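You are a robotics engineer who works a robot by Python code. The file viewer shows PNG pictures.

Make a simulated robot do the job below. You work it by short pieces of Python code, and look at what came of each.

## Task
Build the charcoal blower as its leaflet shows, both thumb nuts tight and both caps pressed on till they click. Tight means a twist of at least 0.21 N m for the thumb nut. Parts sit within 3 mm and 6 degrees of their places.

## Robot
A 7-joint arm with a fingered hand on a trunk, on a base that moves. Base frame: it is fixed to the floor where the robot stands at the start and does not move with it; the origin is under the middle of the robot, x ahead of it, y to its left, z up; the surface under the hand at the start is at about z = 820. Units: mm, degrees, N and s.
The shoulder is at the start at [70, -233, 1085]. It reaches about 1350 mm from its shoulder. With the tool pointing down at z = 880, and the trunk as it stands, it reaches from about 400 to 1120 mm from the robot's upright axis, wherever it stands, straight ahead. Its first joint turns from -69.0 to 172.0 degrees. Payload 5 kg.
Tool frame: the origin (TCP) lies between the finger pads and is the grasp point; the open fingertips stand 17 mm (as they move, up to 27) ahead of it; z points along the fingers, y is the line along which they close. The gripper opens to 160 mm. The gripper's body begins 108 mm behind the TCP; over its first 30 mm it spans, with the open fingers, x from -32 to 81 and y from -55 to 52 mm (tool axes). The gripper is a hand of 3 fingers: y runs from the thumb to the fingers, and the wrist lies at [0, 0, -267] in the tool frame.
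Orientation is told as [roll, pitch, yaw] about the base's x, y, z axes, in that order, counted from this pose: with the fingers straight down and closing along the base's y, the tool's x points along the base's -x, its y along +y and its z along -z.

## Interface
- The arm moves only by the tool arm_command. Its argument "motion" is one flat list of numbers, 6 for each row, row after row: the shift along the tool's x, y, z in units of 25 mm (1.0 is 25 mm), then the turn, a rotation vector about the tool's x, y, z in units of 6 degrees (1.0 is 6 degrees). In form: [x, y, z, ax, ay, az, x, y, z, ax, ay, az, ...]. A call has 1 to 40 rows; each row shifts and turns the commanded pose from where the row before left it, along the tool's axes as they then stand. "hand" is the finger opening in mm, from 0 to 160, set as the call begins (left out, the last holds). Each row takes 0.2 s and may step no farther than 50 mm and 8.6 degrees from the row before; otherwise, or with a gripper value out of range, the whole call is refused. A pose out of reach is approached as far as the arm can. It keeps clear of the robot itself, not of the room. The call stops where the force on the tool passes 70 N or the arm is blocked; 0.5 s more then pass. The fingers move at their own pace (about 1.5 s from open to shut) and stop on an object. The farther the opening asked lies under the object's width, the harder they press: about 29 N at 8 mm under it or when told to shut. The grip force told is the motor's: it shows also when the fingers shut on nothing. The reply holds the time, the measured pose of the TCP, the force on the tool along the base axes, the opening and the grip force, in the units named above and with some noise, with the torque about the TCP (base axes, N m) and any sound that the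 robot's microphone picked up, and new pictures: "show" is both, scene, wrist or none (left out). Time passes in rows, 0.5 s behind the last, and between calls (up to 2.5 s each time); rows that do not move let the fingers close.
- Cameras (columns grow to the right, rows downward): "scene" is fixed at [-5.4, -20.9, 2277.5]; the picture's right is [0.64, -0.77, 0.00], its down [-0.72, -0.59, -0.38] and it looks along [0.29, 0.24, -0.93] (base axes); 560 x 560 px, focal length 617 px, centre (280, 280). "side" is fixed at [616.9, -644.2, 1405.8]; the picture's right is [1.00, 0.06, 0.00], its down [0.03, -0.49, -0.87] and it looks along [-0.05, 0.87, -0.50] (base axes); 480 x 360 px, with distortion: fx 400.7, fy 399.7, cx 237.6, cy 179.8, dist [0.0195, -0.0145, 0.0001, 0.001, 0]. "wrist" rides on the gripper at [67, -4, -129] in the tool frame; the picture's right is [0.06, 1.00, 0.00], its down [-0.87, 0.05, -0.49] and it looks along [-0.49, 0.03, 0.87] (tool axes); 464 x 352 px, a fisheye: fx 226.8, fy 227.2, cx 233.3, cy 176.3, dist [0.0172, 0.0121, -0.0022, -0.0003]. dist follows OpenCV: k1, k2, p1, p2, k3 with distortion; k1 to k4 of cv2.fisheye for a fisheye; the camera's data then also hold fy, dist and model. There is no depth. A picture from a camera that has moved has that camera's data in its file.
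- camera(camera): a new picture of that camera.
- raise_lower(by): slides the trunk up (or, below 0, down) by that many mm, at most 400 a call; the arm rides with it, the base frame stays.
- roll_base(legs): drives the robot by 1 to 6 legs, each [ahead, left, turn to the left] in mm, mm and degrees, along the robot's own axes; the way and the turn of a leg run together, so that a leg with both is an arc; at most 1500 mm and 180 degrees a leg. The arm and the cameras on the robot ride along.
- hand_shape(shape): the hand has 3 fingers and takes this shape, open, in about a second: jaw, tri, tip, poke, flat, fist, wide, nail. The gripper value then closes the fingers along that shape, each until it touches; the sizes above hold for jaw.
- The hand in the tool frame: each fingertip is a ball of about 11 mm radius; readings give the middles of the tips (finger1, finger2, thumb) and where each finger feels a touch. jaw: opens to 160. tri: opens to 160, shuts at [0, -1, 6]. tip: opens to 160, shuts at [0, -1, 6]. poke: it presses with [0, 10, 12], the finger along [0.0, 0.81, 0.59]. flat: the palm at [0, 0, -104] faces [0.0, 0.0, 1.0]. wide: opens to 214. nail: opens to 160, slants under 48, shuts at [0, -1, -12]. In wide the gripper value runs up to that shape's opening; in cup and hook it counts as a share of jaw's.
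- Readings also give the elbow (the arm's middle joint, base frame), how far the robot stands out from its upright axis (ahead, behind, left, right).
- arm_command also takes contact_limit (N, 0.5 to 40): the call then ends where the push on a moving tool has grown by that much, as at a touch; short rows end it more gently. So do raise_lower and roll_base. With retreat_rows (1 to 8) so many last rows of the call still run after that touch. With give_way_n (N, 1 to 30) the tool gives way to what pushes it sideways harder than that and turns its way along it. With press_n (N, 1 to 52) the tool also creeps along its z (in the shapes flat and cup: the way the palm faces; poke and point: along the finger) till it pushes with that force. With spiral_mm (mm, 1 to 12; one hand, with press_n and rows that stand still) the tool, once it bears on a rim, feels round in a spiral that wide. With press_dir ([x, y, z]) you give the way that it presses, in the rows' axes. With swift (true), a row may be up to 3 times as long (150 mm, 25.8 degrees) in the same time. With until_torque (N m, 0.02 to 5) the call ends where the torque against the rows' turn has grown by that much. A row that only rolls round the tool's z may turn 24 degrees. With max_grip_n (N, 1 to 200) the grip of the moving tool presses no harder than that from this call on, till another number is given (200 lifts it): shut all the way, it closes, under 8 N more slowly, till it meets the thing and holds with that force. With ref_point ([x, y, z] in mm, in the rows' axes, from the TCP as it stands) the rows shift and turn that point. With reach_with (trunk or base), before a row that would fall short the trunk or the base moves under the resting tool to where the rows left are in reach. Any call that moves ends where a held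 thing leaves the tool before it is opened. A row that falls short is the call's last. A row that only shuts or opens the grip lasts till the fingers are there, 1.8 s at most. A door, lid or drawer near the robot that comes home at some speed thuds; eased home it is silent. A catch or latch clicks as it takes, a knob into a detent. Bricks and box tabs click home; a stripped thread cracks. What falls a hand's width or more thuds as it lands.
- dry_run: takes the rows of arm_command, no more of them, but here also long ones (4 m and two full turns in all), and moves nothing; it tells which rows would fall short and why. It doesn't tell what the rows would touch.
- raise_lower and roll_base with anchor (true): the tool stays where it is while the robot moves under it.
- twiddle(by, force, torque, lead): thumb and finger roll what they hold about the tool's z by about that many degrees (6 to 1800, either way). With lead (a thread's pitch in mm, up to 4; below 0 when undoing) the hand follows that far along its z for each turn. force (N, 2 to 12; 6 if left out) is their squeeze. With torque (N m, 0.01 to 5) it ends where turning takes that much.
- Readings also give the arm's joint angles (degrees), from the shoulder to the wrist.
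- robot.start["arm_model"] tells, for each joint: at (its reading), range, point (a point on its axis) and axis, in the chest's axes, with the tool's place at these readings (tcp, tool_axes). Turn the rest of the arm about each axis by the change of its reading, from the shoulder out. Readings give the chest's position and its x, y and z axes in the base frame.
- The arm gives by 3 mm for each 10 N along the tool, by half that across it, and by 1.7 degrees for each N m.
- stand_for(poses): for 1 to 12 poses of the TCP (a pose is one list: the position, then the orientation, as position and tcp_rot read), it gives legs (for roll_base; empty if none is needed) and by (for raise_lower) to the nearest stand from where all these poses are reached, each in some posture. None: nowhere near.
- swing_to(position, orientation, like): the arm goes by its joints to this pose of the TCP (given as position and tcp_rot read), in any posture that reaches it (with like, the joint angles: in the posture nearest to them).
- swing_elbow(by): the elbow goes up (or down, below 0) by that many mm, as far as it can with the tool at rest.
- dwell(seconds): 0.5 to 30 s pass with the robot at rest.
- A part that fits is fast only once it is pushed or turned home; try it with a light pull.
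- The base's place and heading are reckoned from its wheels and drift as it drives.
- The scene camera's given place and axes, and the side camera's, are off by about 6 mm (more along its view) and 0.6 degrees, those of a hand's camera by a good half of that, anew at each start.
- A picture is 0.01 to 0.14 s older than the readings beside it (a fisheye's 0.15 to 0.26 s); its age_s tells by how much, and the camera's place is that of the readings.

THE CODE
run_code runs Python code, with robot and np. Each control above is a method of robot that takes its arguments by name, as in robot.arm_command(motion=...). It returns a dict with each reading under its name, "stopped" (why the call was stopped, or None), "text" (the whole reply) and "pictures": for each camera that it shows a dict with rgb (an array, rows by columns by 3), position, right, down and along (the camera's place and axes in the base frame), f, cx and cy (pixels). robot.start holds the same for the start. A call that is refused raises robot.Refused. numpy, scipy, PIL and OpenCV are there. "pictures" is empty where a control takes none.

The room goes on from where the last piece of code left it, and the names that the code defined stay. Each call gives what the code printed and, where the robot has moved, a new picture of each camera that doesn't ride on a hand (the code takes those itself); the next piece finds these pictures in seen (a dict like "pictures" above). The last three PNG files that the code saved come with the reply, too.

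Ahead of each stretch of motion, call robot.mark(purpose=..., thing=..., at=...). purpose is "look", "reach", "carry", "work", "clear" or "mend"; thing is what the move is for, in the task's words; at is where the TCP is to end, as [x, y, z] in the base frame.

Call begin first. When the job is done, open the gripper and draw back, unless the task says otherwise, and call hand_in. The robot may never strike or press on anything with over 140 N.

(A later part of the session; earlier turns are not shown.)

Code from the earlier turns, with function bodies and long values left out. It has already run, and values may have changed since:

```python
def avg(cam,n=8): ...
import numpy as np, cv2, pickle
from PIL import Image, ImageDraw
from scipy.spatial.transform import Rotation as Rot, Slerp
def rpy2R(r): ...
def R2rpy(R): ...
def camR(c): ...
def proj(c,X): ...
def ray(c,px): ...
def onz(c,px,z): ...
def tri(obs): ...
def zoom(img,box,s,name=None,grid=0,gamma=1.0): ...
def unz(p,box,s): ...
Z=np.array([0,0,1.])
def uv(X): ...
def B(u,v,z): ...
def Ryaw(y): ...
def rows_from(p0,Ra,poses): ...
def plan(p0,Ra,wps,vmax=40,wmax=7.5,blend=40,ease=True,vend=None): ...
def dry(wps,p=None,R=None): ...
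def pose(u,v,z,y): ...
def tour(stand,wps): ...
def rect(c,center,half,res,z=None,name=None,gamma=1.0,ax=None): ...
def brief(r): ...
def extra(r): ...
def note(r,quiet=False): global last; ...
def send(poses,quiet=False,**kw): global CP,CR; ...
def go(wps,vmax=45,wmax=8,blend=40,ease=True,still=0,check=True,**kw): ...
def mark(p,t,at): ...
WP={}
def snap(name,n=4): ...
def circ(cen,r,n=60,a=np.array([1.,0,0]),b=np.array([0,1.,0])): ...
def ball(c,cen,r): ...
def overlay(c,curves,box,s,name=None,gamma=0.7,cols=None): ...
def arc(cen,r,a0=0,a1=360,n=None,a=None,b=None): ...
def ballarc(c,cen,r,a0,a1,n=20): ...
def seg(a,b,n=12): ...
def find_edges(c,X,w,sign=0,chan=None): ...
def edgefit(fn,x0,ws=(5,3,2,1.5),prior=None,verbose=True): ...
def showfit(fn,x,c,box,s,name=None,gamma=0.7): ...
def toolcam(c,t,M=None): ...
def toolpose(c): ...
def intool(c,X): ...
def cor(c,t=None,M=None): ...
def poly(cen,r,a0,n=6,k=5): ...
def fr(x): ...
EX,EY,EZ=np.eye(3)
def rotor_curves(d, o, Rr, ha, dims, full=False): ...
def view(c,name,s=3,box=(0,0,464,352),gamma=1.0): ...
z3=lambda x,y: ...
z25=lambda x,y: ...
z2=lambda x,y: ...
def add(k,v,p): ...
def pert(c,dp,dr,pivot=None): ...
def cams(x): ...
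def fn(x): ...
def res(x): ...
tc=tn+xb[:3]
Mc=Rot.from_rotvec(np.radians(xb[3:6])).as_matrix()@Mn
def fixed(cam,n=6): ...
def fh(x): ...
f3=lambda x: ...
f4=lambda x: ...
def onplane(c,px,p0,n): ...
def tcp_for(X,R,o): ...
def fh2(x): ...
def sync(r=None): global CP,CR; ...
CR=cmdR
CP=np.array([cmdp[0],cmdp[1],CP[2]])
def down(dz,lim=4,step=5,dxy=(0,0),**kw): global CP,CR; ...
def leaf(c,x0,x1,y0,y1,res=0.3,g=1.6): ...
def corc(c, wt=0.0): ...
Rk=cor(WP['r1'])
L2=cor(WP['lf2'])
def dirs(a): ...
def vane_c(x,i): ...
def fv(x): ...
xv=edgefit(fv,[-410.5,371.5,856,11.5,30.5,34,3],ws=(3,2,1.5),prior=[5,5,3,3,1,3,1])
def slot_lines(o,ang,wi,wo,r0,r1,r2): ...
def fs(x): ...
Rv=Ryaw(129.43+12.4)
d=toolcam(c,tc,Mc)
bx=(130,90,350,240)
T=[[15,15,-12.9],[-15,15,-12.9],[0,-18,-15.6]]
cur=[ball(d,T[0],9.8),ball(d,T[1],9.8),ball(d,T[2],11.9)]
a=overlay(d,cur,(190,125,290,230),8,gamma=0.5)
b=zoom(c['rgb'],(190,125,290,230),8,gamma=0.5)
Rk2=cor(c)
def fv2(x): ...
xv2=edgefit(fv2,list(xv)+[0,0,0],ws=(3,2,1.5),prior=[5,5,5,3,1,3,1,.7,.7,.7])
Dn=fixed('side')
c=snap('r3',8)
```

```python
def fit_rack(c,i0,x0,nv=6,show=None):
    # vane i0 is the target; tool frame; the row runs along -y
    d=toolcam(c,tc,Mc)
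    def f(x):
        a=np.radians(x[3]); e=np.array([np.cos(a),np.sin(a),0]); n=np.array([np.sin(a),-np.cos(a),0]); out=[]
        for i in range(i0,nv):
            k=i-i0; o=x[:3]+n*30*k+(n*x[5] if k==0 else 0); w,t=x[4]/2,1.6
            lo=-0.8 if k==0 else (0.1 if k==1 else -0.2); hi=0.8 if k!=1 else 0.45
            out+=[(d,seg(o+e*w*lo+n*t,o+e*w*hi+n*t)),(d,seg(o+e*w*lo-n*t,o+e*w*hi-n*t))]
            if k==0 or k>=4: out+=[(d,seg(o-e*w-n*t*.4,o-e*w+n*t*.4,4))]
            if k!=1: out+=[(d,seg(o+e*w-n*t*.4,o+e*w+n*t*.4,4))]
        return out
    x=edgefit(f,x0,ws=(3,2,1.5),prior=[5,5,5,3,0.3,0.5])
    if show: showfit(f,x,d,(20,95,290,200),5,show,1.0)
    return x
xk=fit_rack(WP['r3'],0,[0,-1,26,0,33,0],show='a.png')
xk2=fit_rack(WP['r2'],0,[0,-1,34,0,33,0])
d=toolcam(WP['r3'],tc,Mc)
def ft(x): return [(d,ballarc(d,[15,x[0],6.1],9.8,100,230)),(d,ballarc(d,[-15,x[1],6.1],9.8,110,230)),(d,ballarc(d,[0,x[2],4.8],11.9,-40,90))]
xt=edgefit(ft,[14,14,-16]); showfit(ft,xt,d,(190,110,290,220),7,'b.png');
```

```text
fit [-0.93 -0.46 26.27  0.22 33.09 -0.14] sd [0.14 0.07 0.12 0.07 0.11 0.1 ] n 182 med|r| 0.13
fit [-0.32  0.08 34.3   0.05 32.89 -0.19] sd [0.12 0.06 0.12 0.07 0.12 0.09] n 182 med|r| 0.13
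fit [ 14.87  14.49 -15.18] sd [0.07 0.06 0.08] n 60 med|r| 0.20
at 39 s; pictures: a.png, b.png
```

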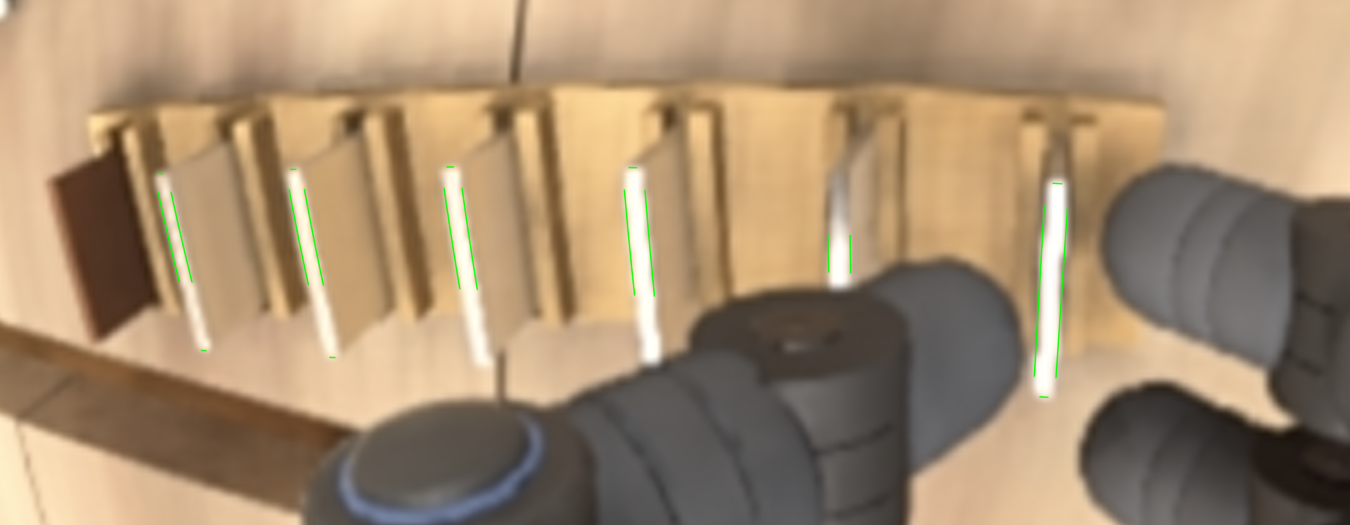

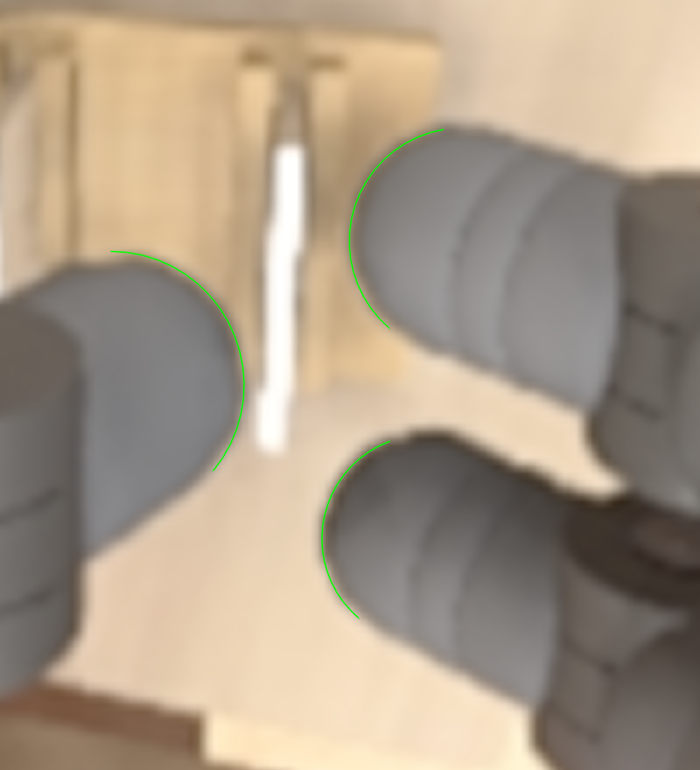

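```python
mark('reach','vane',CP-Z*23.8)
r=down(23.8,lim=2.5,step=5)
if not r['stopped']:
    r=send([(CP,CR)],hand=0,max_grip_n=8)
    c=snap('r4',6); view(c,'a.png',6,(130,90,350,240))
```

```text
t=40.1 uv=[-410.95  372.65  857.7 ] rot=[0.1, -0.1, 141.9] F=[0.1, 0.1, 0.1] T=[-0.03, -0.04, -0.03] w=7.6 g=0.1 stop=None
   tips [[15.2, 14.4, 5.9], [-14.6, 13.3, 6.2], [0.2, -15.9, 4.8]] J [98.8, -12.7, -116.7, 117.2, -60.5, -5.1, 17.5] ["joints allow a turn about the tool's z of: [160.0, -190.0]"]
   meas-cmd [-0.45 -0.65 -0.5 ] [-0.02  0.14  0.07]
t=41.2 uv=[-411.29  372.54  857.2 ] rot=[0.1, -0.1, 141.9] F=[0.2, -0.6, 0.2] T=[0.01, -0.01, -0.02] w=0.0 g=7.9 stop=None
   tips [[15.1, 9.7, 5.8], [-14.9, 9.9, 6.8], [-0.3, -10.7, 4.6]] J [98.8, -12.7, -116.7, 117.2, -60.5, -5.1, 17.5] ['mean force: [0.03, -0.13, 0.07]', 'touch: [[13.5, 1.9, 6.0], [-15.0, 1.1, 6.4], [0.3, -2.0, 5.3]]', "joints allow a turn about the tool's z of: [160.0, -190.0]"]
   meas-cmd [-0.79 -0.76 -1.  ] [-0.02  0.14  0.07]
at 41 s; pictures: scene, side, a.png
```

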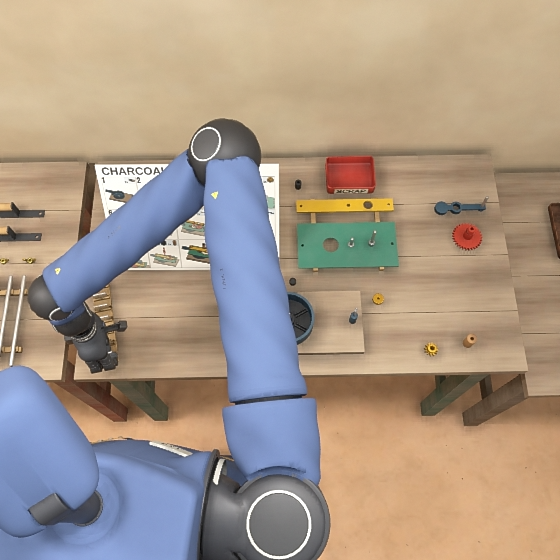

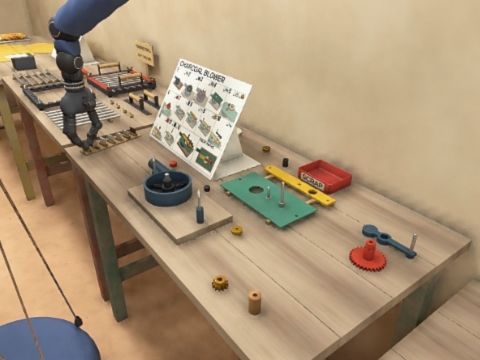

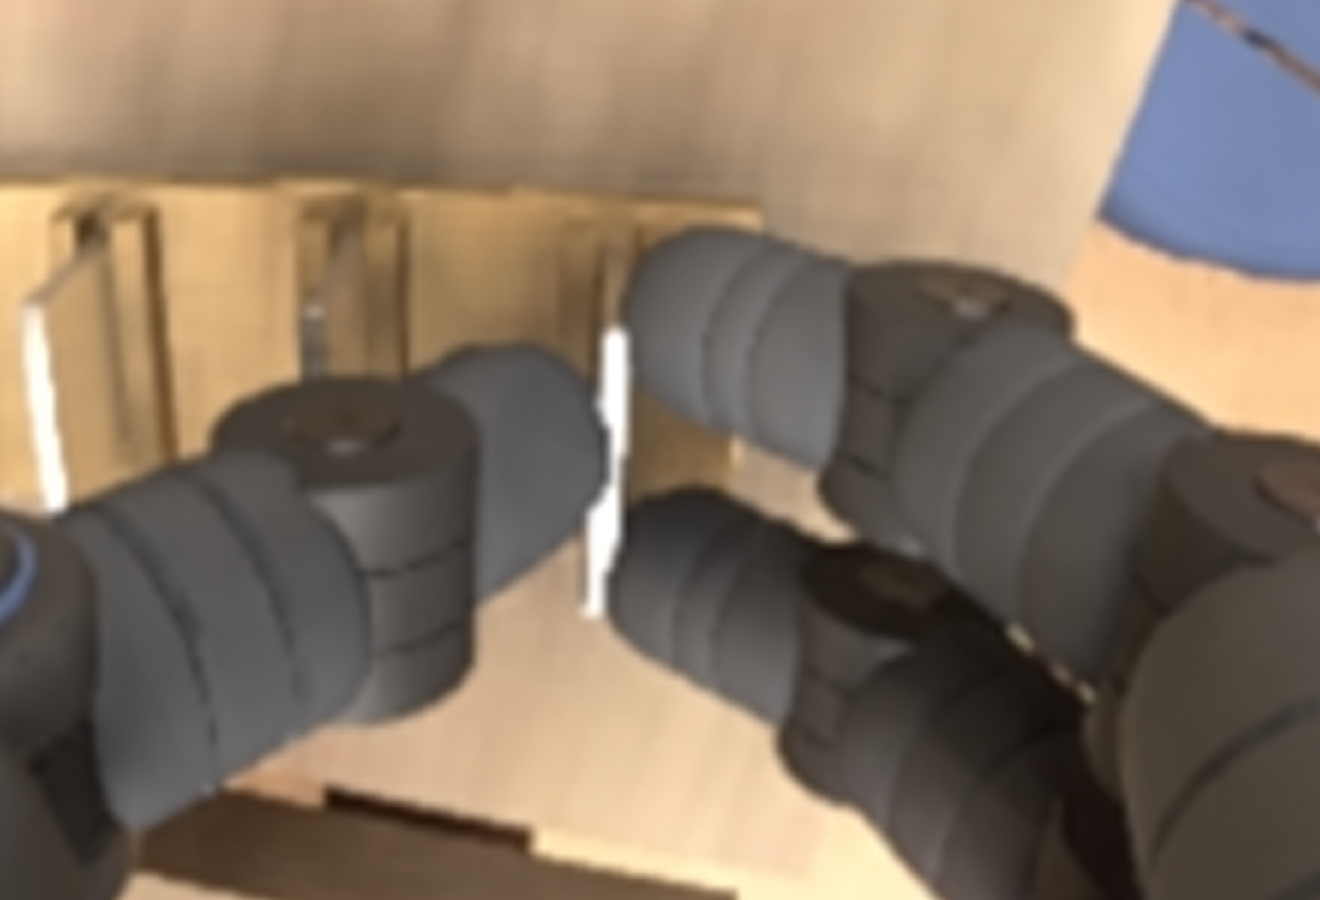

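```python
HC=np.array([23.0,456.9])
def slot_edges(cam,cen,a0,ks,zs=857.5,wi=2.1,r0=24,r1=49):
    out=[]
    for k in ks:
        e,n=dirs(a0+60*k); o=B(cen[0],cen[1],zs)
        out+=[(cam,seg(o+e*r0+n*wi,o+e*r1+n*wi,8)),(cam,seg(o+e*r0-n*wi,o+e*r1-n*wi,8))]
    return out
Sn=fixed('scene')
a=rect(L2,B(*HC,857.5),70,0.2,gamma=0.5)
for k in range(6):
    t=np.radians(30+60*k); cv2.line(a,(int(350+100*np.cos(t)),int(350-100*np.sin(t))),(int(350+290*np.cos(t)),int(350-290*np.sin(t))),(0,255,0),1)
Image.fromarray(a).save('b.png')
def vane_pose(theta,out,rv,ztop,beta,vt,cen=None,Rv_t=np.eye(3)):
    """tool pose that puts the vane's top-edge centre (vt in the tool frame) at radius rv, height ztop, leaning inward by beta"""
    cen=HC if cen is None else cen; e,n=dirs(theta)
    R=Ryaw(129.43+theta+(0 if out else 180))
    R=Rot.from_rotvec(-np.radians(beta)*n).as_matrix()@R@Rv_t.T
    return B(cen[0],cen[1],ztop)+e*rv-R@vt,R
p,R=vane_pose(30,True,32,908,5,np.array([-1.3,-0.3,2.5]))
print(uv(p),R2rpy(R),uv(R[:,2]))
mark('carry','vane',p-Z*22)
r=go([(CP+Z*75,CR),(B(-120,440,985),Ryaw(152)),(p+Z*62,R),(p,R)],vmax=42,blend=45)
c=snap('v1a',8); view(c,'a.png',6,(130,60,350,240),0.7)
```

```text
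[ 51.8  473.18 910.6 ] [ -0.     5.   159.43] [ 0.08  0.04 -1.  ]
t=45.7 uv=[ 51.11 472.75 911.2 ] rot=[0.1, 5.0, 159.4] F=[-0.3, -0.3, -0.3] T=[0.0, -0.02, 0.0] w=0.0 g=7.8 stop=None
   tips [[15.1, 9.7, 5.8], [-14.9, 9.9, 6.8], [-0.3, -10.7, 4.6]] J [107.2, 38.7, -127.4, 131.9, -65.5, -10.1, -39.0] ['touch: [[15.2, 1.9, 6.4], [-15.4, 1.0, 5.8], [-0.1, -1.3, 4.9]]', "joints allow a turn about the tool's z of: [210.0, -130.0]"]
   meas-cmd [-0.68 -0.43  0.6 ] [-0.09  0.04 -0.04]
at 46 s; pictures: scene, side, b.png, a.png
```

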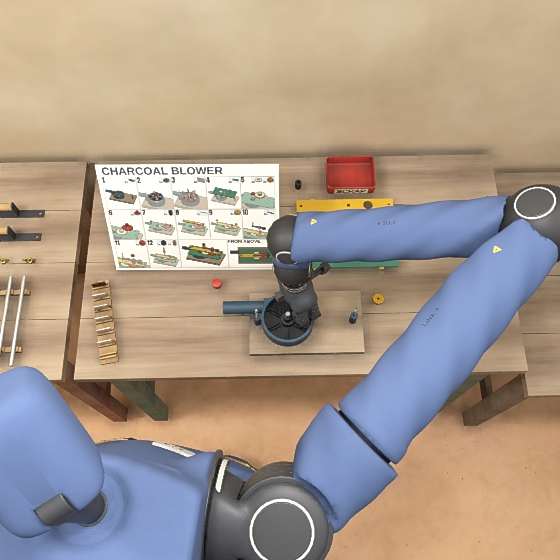

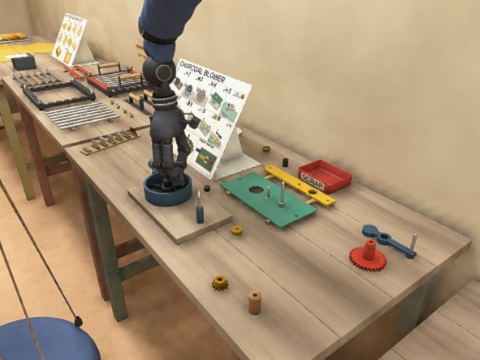

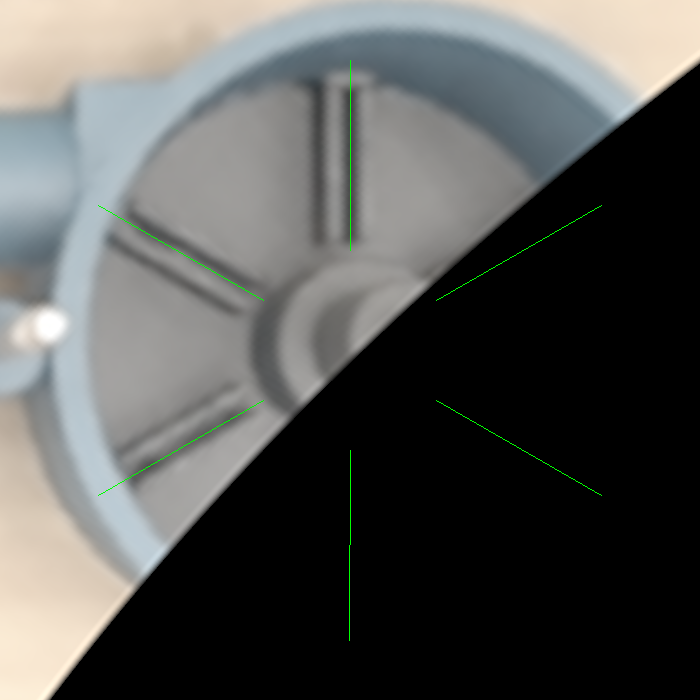

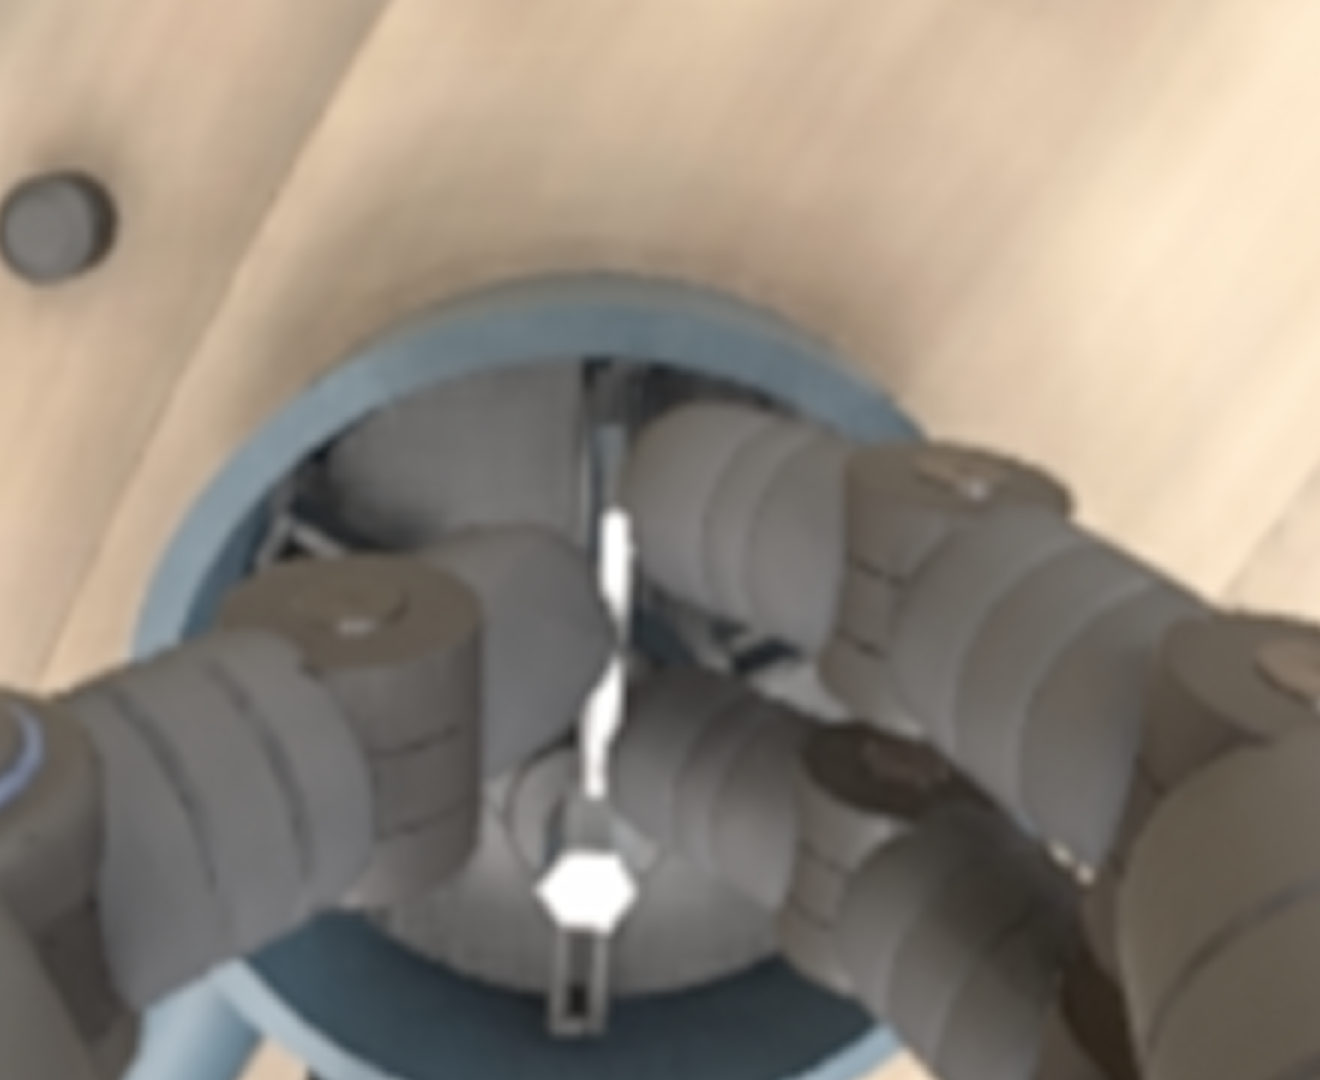

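```python
c=snap('v1a',24); K=corc(c)
def gain(img,box,s,lo,hi,name=None):
    a=(np.asarray(img,np.float32)-lo)/(hi-lo)*255
    return zoom(a,box,s,name)
def frot(x,K=K):
    u,v,a0,zs,wi,wo,r1,r2,z3_,r3=x; o=lambda z:B(u,v,z); out=[]
    out+=[(K,s) for s in poly(o(z3_),r3,a0+30)]
    L=slot_lines(o(zs),a0+180,wi,wo,31,r1,r2); out+=[(K,L[q]) for q in ('il','ir','ol','orr','ie','oe')]
    L=slot_lines(o(zs),a0,wi,wo,43,r1,r2); out+=[(K,L[q]) for q in ('il','ol')]
    out+=[(K,arc(o(877),57.4,-10,95)),(K,arc(o(877),63.5,-15,-5)),(K,arc(o(877),63.5,70,110)),(K,arc(o(877),57.4,160,200)),(K,arc(o(877),57.4,230,250))]
    return out
xq=edgefit(frot,[23,457,30,857.5,2,3.8,51.5,53.5,901,6],ws=(2.5,1.5,1),prior=[3,3,3,3,.5,.5,2,2,3,.5])
showfit(frot,xq,K,(150,100,300,245),7,'a.png',0.6)
gain(c['rgb'],(212,112,252,202),12,20,130,'b.png');
```

```text
fit [ 23.59 456.72  30.18 859.87   1.9    4.19  51.13  54.76 902.38   5.92] sd [0.07 0.05 0.08 1.94 0.08 0.09 1.49 1.53 0.16 0.05] n 130 med|r| 0.12
at 46 s; pictures: a.png, b.png
```

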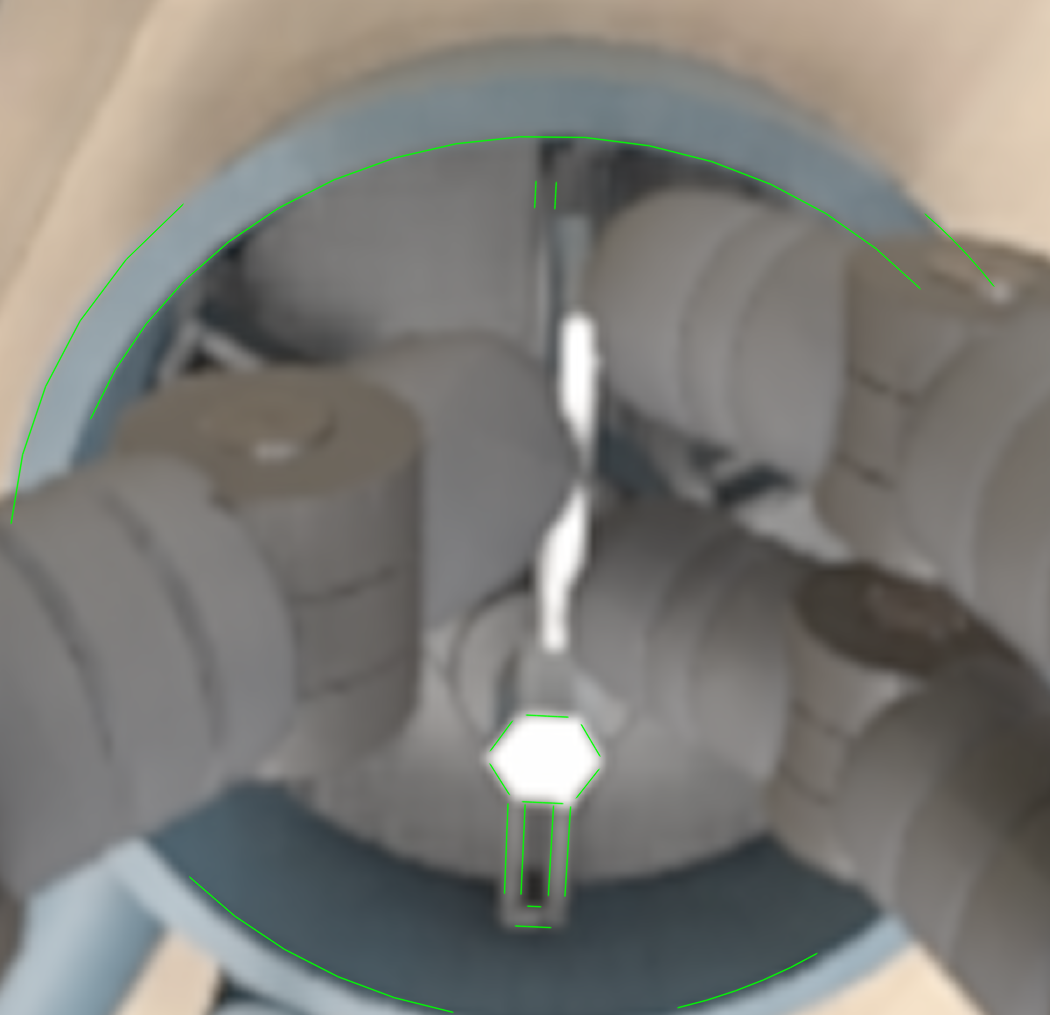

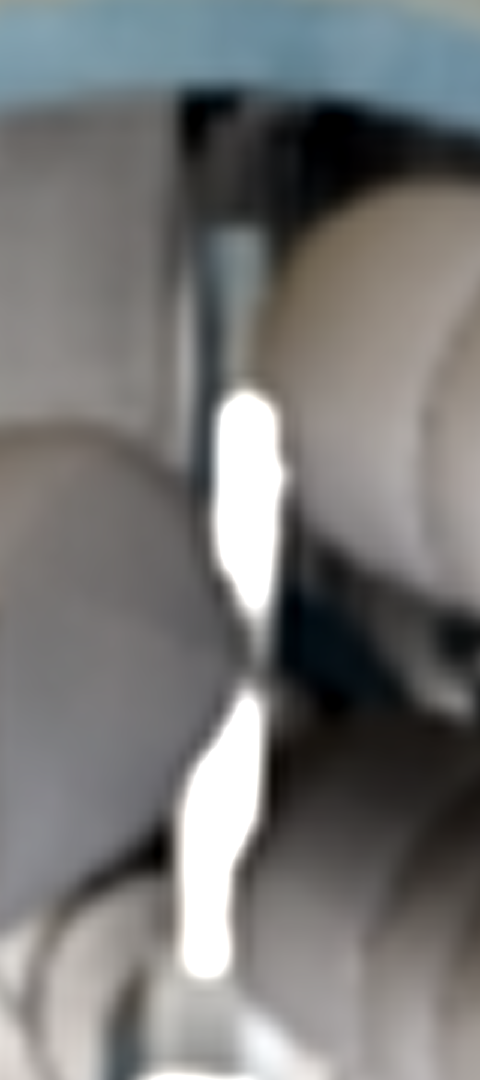

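```python
def vane_curves(d,x,H=None):
    vx,vy,vz,yaw,tilt,Hh=x
    Rr=Rot.from_rotvec(np.radians([tilt,0,yaw])).as_matrix(); e,n,dn=Rr.T; o=np.array([vx,vy,vz]); w,t=16.5,1.55
    out=[(d,seg(o+e*15-n*t,o+e*8-n*t,8)),(d,seg(o+e*15+n*t,o+e*8+n*t,8)),(d,seg(o-e*15.5-n*t,o-e*8-n*t,8)),(d,seg(o-e*10+n*t,o-e*4+n*t,6)),
         (d,seg(o+e*w-n*.6,o+e*w+n*.6,4)),(d,seg(o-e*w-n*.8,o-e*w+n*.3,4)),
         (d,seg(o+e*w+dn*Hh*.45-n*t,o+e*w+dn*Hh*.93-n*t,8)),(d,seg(o+e*w+dn*Hh*.6+n*t,o+e*w+dn*Hh*.93+n*t,6)),(d,seg(o+e*w+dn*Hh-n*.8,o+e*w+dn*Hh+n*.8,4))]
    return out
d=toolcam(c,tc,Mc); fvn=lambda x:vane_curves(d,x)
xn=edgefit(fvn,[-1.3,0,2.5,0,2,29],ws=(2,1.5,1),prior=[3,3,1.5,5,8,5])
c2_=dict(d); c2_['rgb']=(c['rgb']-20)/130*255
overlay(c2_,[k[1] for k in fvn(xn)],(212,112,252,202),12,'a.png',1.0)
Rr=Rot.from_rotvec(np.radians([xn[4],0,xn[3]])).as_matrix()
e,n=dirs(xq[2]); o=B(xq[0],xq[1],0)
for nm_,q in (('top out',(16.5,0)),('top in',(-16.5,0)),('bot out',(16.5,xn[5])),('bot in',(-16.5,xn[5]))):
    X=CP+CR@(xn[:3]+Rr[:,0]*q[0]+Rr[:,2]*q[1])-o; print(nm_,round(X@e,2),round(X@n,2),round(X[2],2))
```

```text
fit [-1.66  0.83  2.53  0.83  2.06 28.02] sd [0.28 0.05 0.54 0.25 0.27 0.53] n 62 med|r| 0.11
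top out 47.66 -1.06 909.37
top in 14.79 -0.49 906.5
bot out 50.12 -0.07 881.47
bot in 17.25 0.51 878.6
at 46 s; pictures: a.png
```

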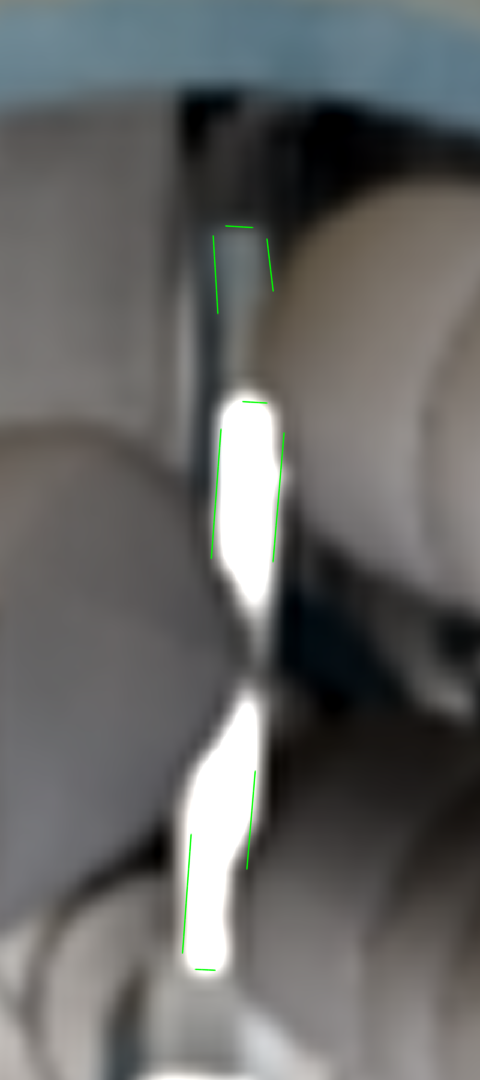

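```python
def vane_report(xn,xq,th):
    Rr=Rot.from_rotvec(np.radians([xn[4],0,xn[3]])).as_matrix(); e,n=dirs(th); o=B(xq[0],xq[1],0); s=''
    for nm_,q in (('top+x',(16.5,0)),('top-x',(-16.5,0)),('bot+x',(16.5,28)),('bot-x',(-16.5,28))):
        X=CP+CR@(xn[:3]+Rr[:,0]*q[0]+Rr[:,2]*q[1])-o; s+=f' {nm_} r={X@e:.2f} t={X@n:.2f} z={X[2]:.1f};'
    print(s)
def vane_target(xn,xq,th,out,zb,beta,rb=34.1):
    # bottom-edge centre at radius rb, height zb
    Rr=Rot.from_rotvec(np.radians([xn[4],0,xn[3]])).as_matrix()
    Rk_=Rot.from_rotvec(np.radians([xn[4]*0.5,0,xn[3]])).as_matrix()
    return vane_pose(th,out,rb,zb,beta,xn[:3]+Rr[:,2]*28,cen=xq[:2],Rv_t=Rk_)
p,R=vane_target(xn,xq,xq[2],True,868,3)
mark('carry','vane',p-Z*12)
r=go([(p,R)],vmax=6,wmax=1.5,ease=False); vane_report(xn,xq,xq[2])
r=down(15,lim=2.5,step=2); vane_report(xn,xq,xq[2])
c=snap('v1b',16); view(c,'a.png',6,(130,60,350,240),0.7); gain(c['rgb'],(207,102,257,202),10,20,130,'b.png');
```

```text
t=46.6 uv=[ 51.94 473.75 900.1 ] rot=[1.0, 3.0, 160.2] F=[0.1, 0.7, 1.9] T=[0.03, 0.02, 0.02] w=0.0 g=7.8 stop=None
   tips [[15.1, 9.7, 5.8], [-14.9, 9.9, 6.8], [-0.3, -10.7, 4.6]] J [104.2, 40.7, -124.3, 130.2, -67.0, -8.7, -42.4] ['touch: [[14.3, 2.3, 5.8], [-14.3, 1.3, 6.0], [-0.1, -1.5, 5.5]]', "joints allow a turn about the tool's z of: [210.0, -130.0]"]
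   meas-cmd [-0.97 -0.47  1.54] [ 0.06 -0.03 -0.23]
 top+x r=49.12 t=-0.50 z=896.8; top-x r=16.16 t=-0.50 z=895.1; bot+x r=50.58 t=-0.00 z=868.9; bot-x r=17.62 t=0.00 z=867.1;
t=47.6 uv=[ 52.21 474.56 898.6 ] rot=[1.0, 3.0, 160.2] F=[-0.6, -0.2, 0.0] T=[-0.01, -0.03, 0.01] w=0.0 g=7.7 stop=stopped in row 3: the force on the tool changed by as much as was asked; the commanded pose now lies on the row's line, as far along as the tool got
   tips [[15.0, 9.8, 6.8], [-15.3, 10.2, 7.0], [-0.3, -10.7, 4.6]] J [104.1, 40.8, -124.2, 130.2, -67.0, -8.9, -42.5] ['touch: [[13.1, 2.2, 6.1], [-15.2, 0.7, 6.0], [0.1, -1.0, 4.8]]', "joints allow a turn about the tool's z of: [210.0, -130.0]", "stopped in row 3: the force on the tool changed by as much as was asked; the commanded pose now lies on the row's line, as far along as the tool got"]
   meas-cmd [-0.69  0.33 15.04] [ 0.06 -0.03 -0.23]
 top+x r=49.12 t=-0.50 z=896.1; top-x r=16.16 t=-0.50 z=894.4; bot+x r=50.58 t=-0.00 z=868.1; bot-x r=17.62 t=0.00 z=866.4;
at 48 s; pictures: scene, side, a.png, b.png
```

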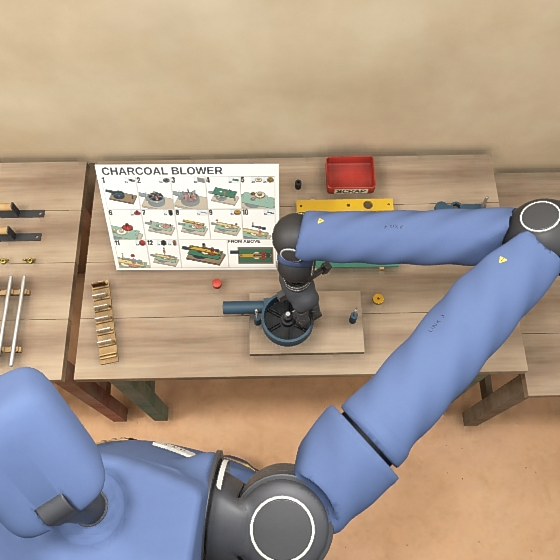

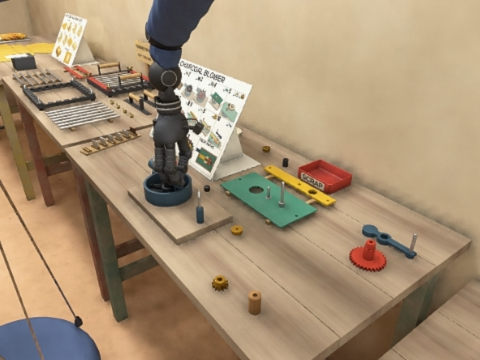

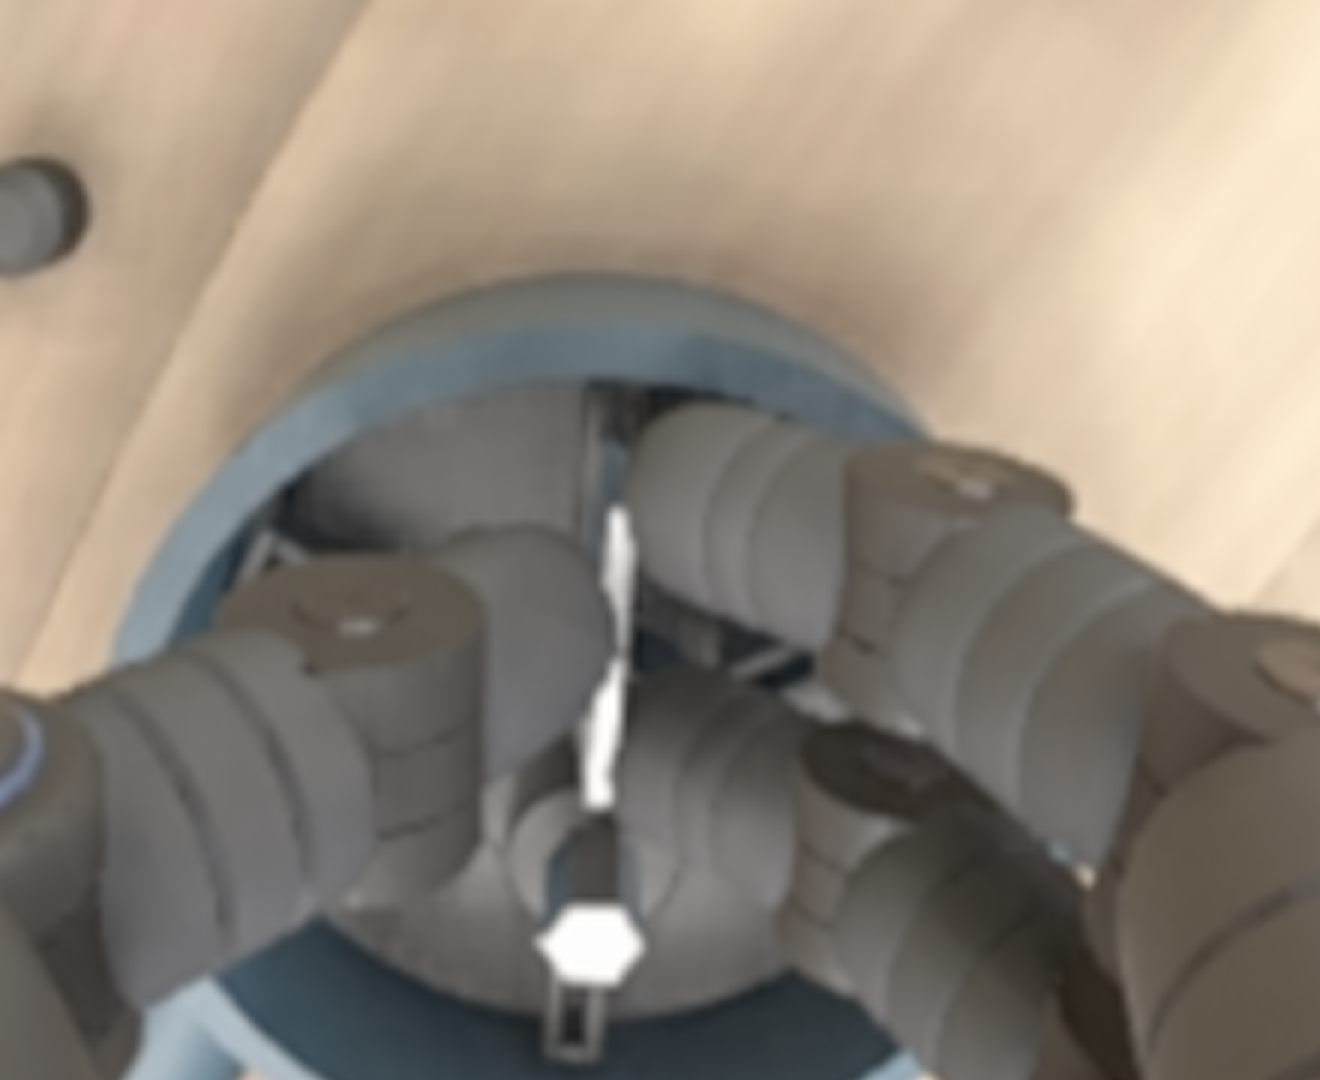

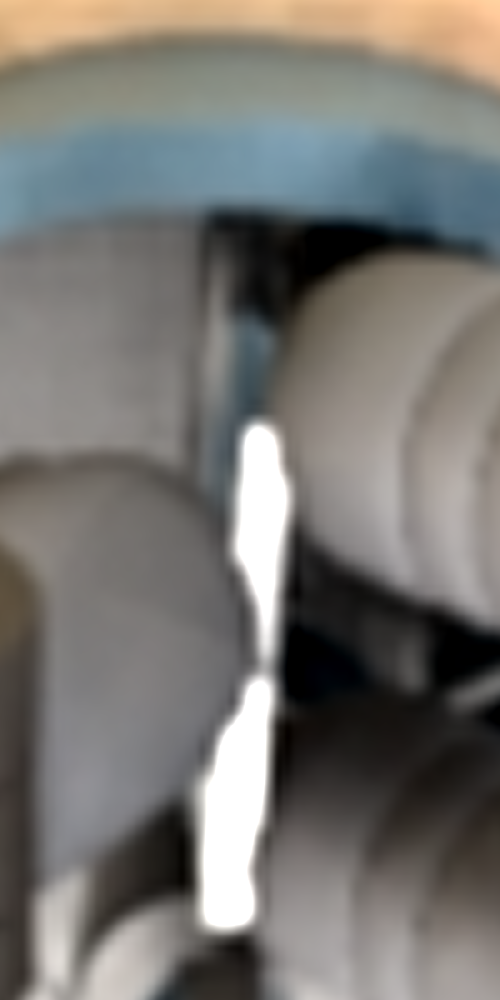

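```python
def vane_R(x): return (Rot.from_rotvec(np.radians([x[4],0,x[3]]))*Rot.from_rotvec(np.radians([0,x[5],0]))).as_matrix()
def vane_curves(d,x,H=28,W=33):
    e,n,dn=vane_R(x).T; o=np.array(x[:3]); w,t=W/2,1.55
    return [(d,seg(o+e*15-n*t,o+e*8-n*t,8)),(d,seg(o+e*13+n*t,o+e*6+n*t,8)),(d,seg(o-e*15.5-n*t,o-e*9-n*t,8)),(d,seg(o-e*9+n*t,o-e*3+n*t,6)),
         (d,seg(o+e*w-n*.6,o+e*w+n*.6,4)),(d,seg(o-e*w-n*.8,o-e*w+n*.3,4)),
         (d,seg(o+e*w+dn*H*.45-n*t,o+e*w+dn*H*.93-n*t,8)),(d,seg(o+e*w+dn*H*.7+n*t,o+e*w+dn*H*.93+n*t,4)),(d,seg(o+e*w+dn*H-n*.8,o+e*w+dn*H+n*.8,4))]
def show_vane(c,x,name=None,lo=20,hi=150):
    d=toolcam(c,tc,Mc); e=dict(d); e['rgb']=(c['rgb']-lo)/(hi-lo)*255
    return overlay(e,[k[1] for k in vane_curves(d,x)],(207,112,257,207),10,name,1.0)
d=toolcam(c,tc,Mc)
xn=edgefit(lambda x:vane_curves(d,x),[-1.7,0.9,1.5,0.5,2,-4],ws=(2,1.5,1),prior=[3,3,2,5,8,8])
K=corc(c)
def frot2(x,K=K):
    out=frot(x[:10],K); o=lambda z:B(x[0],x[1],z)
    out+=[(K,arc(o(x[10]),x[11],70,150)),(K,arc(o(x[12]),x[13],65,110))]
    return out
xq2=edgefit(frot2,list(xq)+[886,11,866.5,17],ws=(2.5,1.5,1),prior=[3,3,3,2,.5,.5,2,2,3,.5,3,1,3,1])
a=show_vane(c,xn); b=showfit(frot2,xq2,K,(170,110,290,245),950/135,None,0.5)
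Image.fromarray(np.hstack([a,b[:950]])).save('a.png')
def vane_report(xn,xq,th):
    Rr=vane_R(xn); e,n=dirs(th); o=B(xq[0],xq[1],0); s=''
    for nm_,q in (('top+x',(16.5,0)),('top-x',(-16.5,0)),('bot+x',(16.5,28)),('bot-x',(-16.5,28))):
        X=CP+CR@(xn[:3]+Rr[:,0]*q[0]+Rr[:,2]*q[1])-o; s+=f' {nm_} r={X@e:.2f} t={X@n:.2f} z={X[2]:.1f};'
    print(s)
vane_report(xn,xq2,xq2[2])
```

```text
fit [-1.14  1.07  0.73  2.12  3.03 -4.67] sd [0.24 0.05 0.45 0.26 0.29 0.34] n 60 med|r| 0.10
fit [ 24.65 456.29  30.01 859.08   2.1    3.69  50.35  53.84 900.63   6.07 885.09  11.06 864.28  16.13] sd [0.06 0.04 0.08 1.24 0.09 0.09 1.08 1.11 0.13 0.05 0.36 0.11 4.32 0.78] n 139 med|r| 0.11
 top+x r=48.85 t=0.01 z=896.6; top-x r=15.87 t=0.57 z=897.5; bot+x r=48.04 t=1.04 z=868.6; bot-x r=15.06 t=1.59 z=869.6;
at 48 s; pictures: a.png
```

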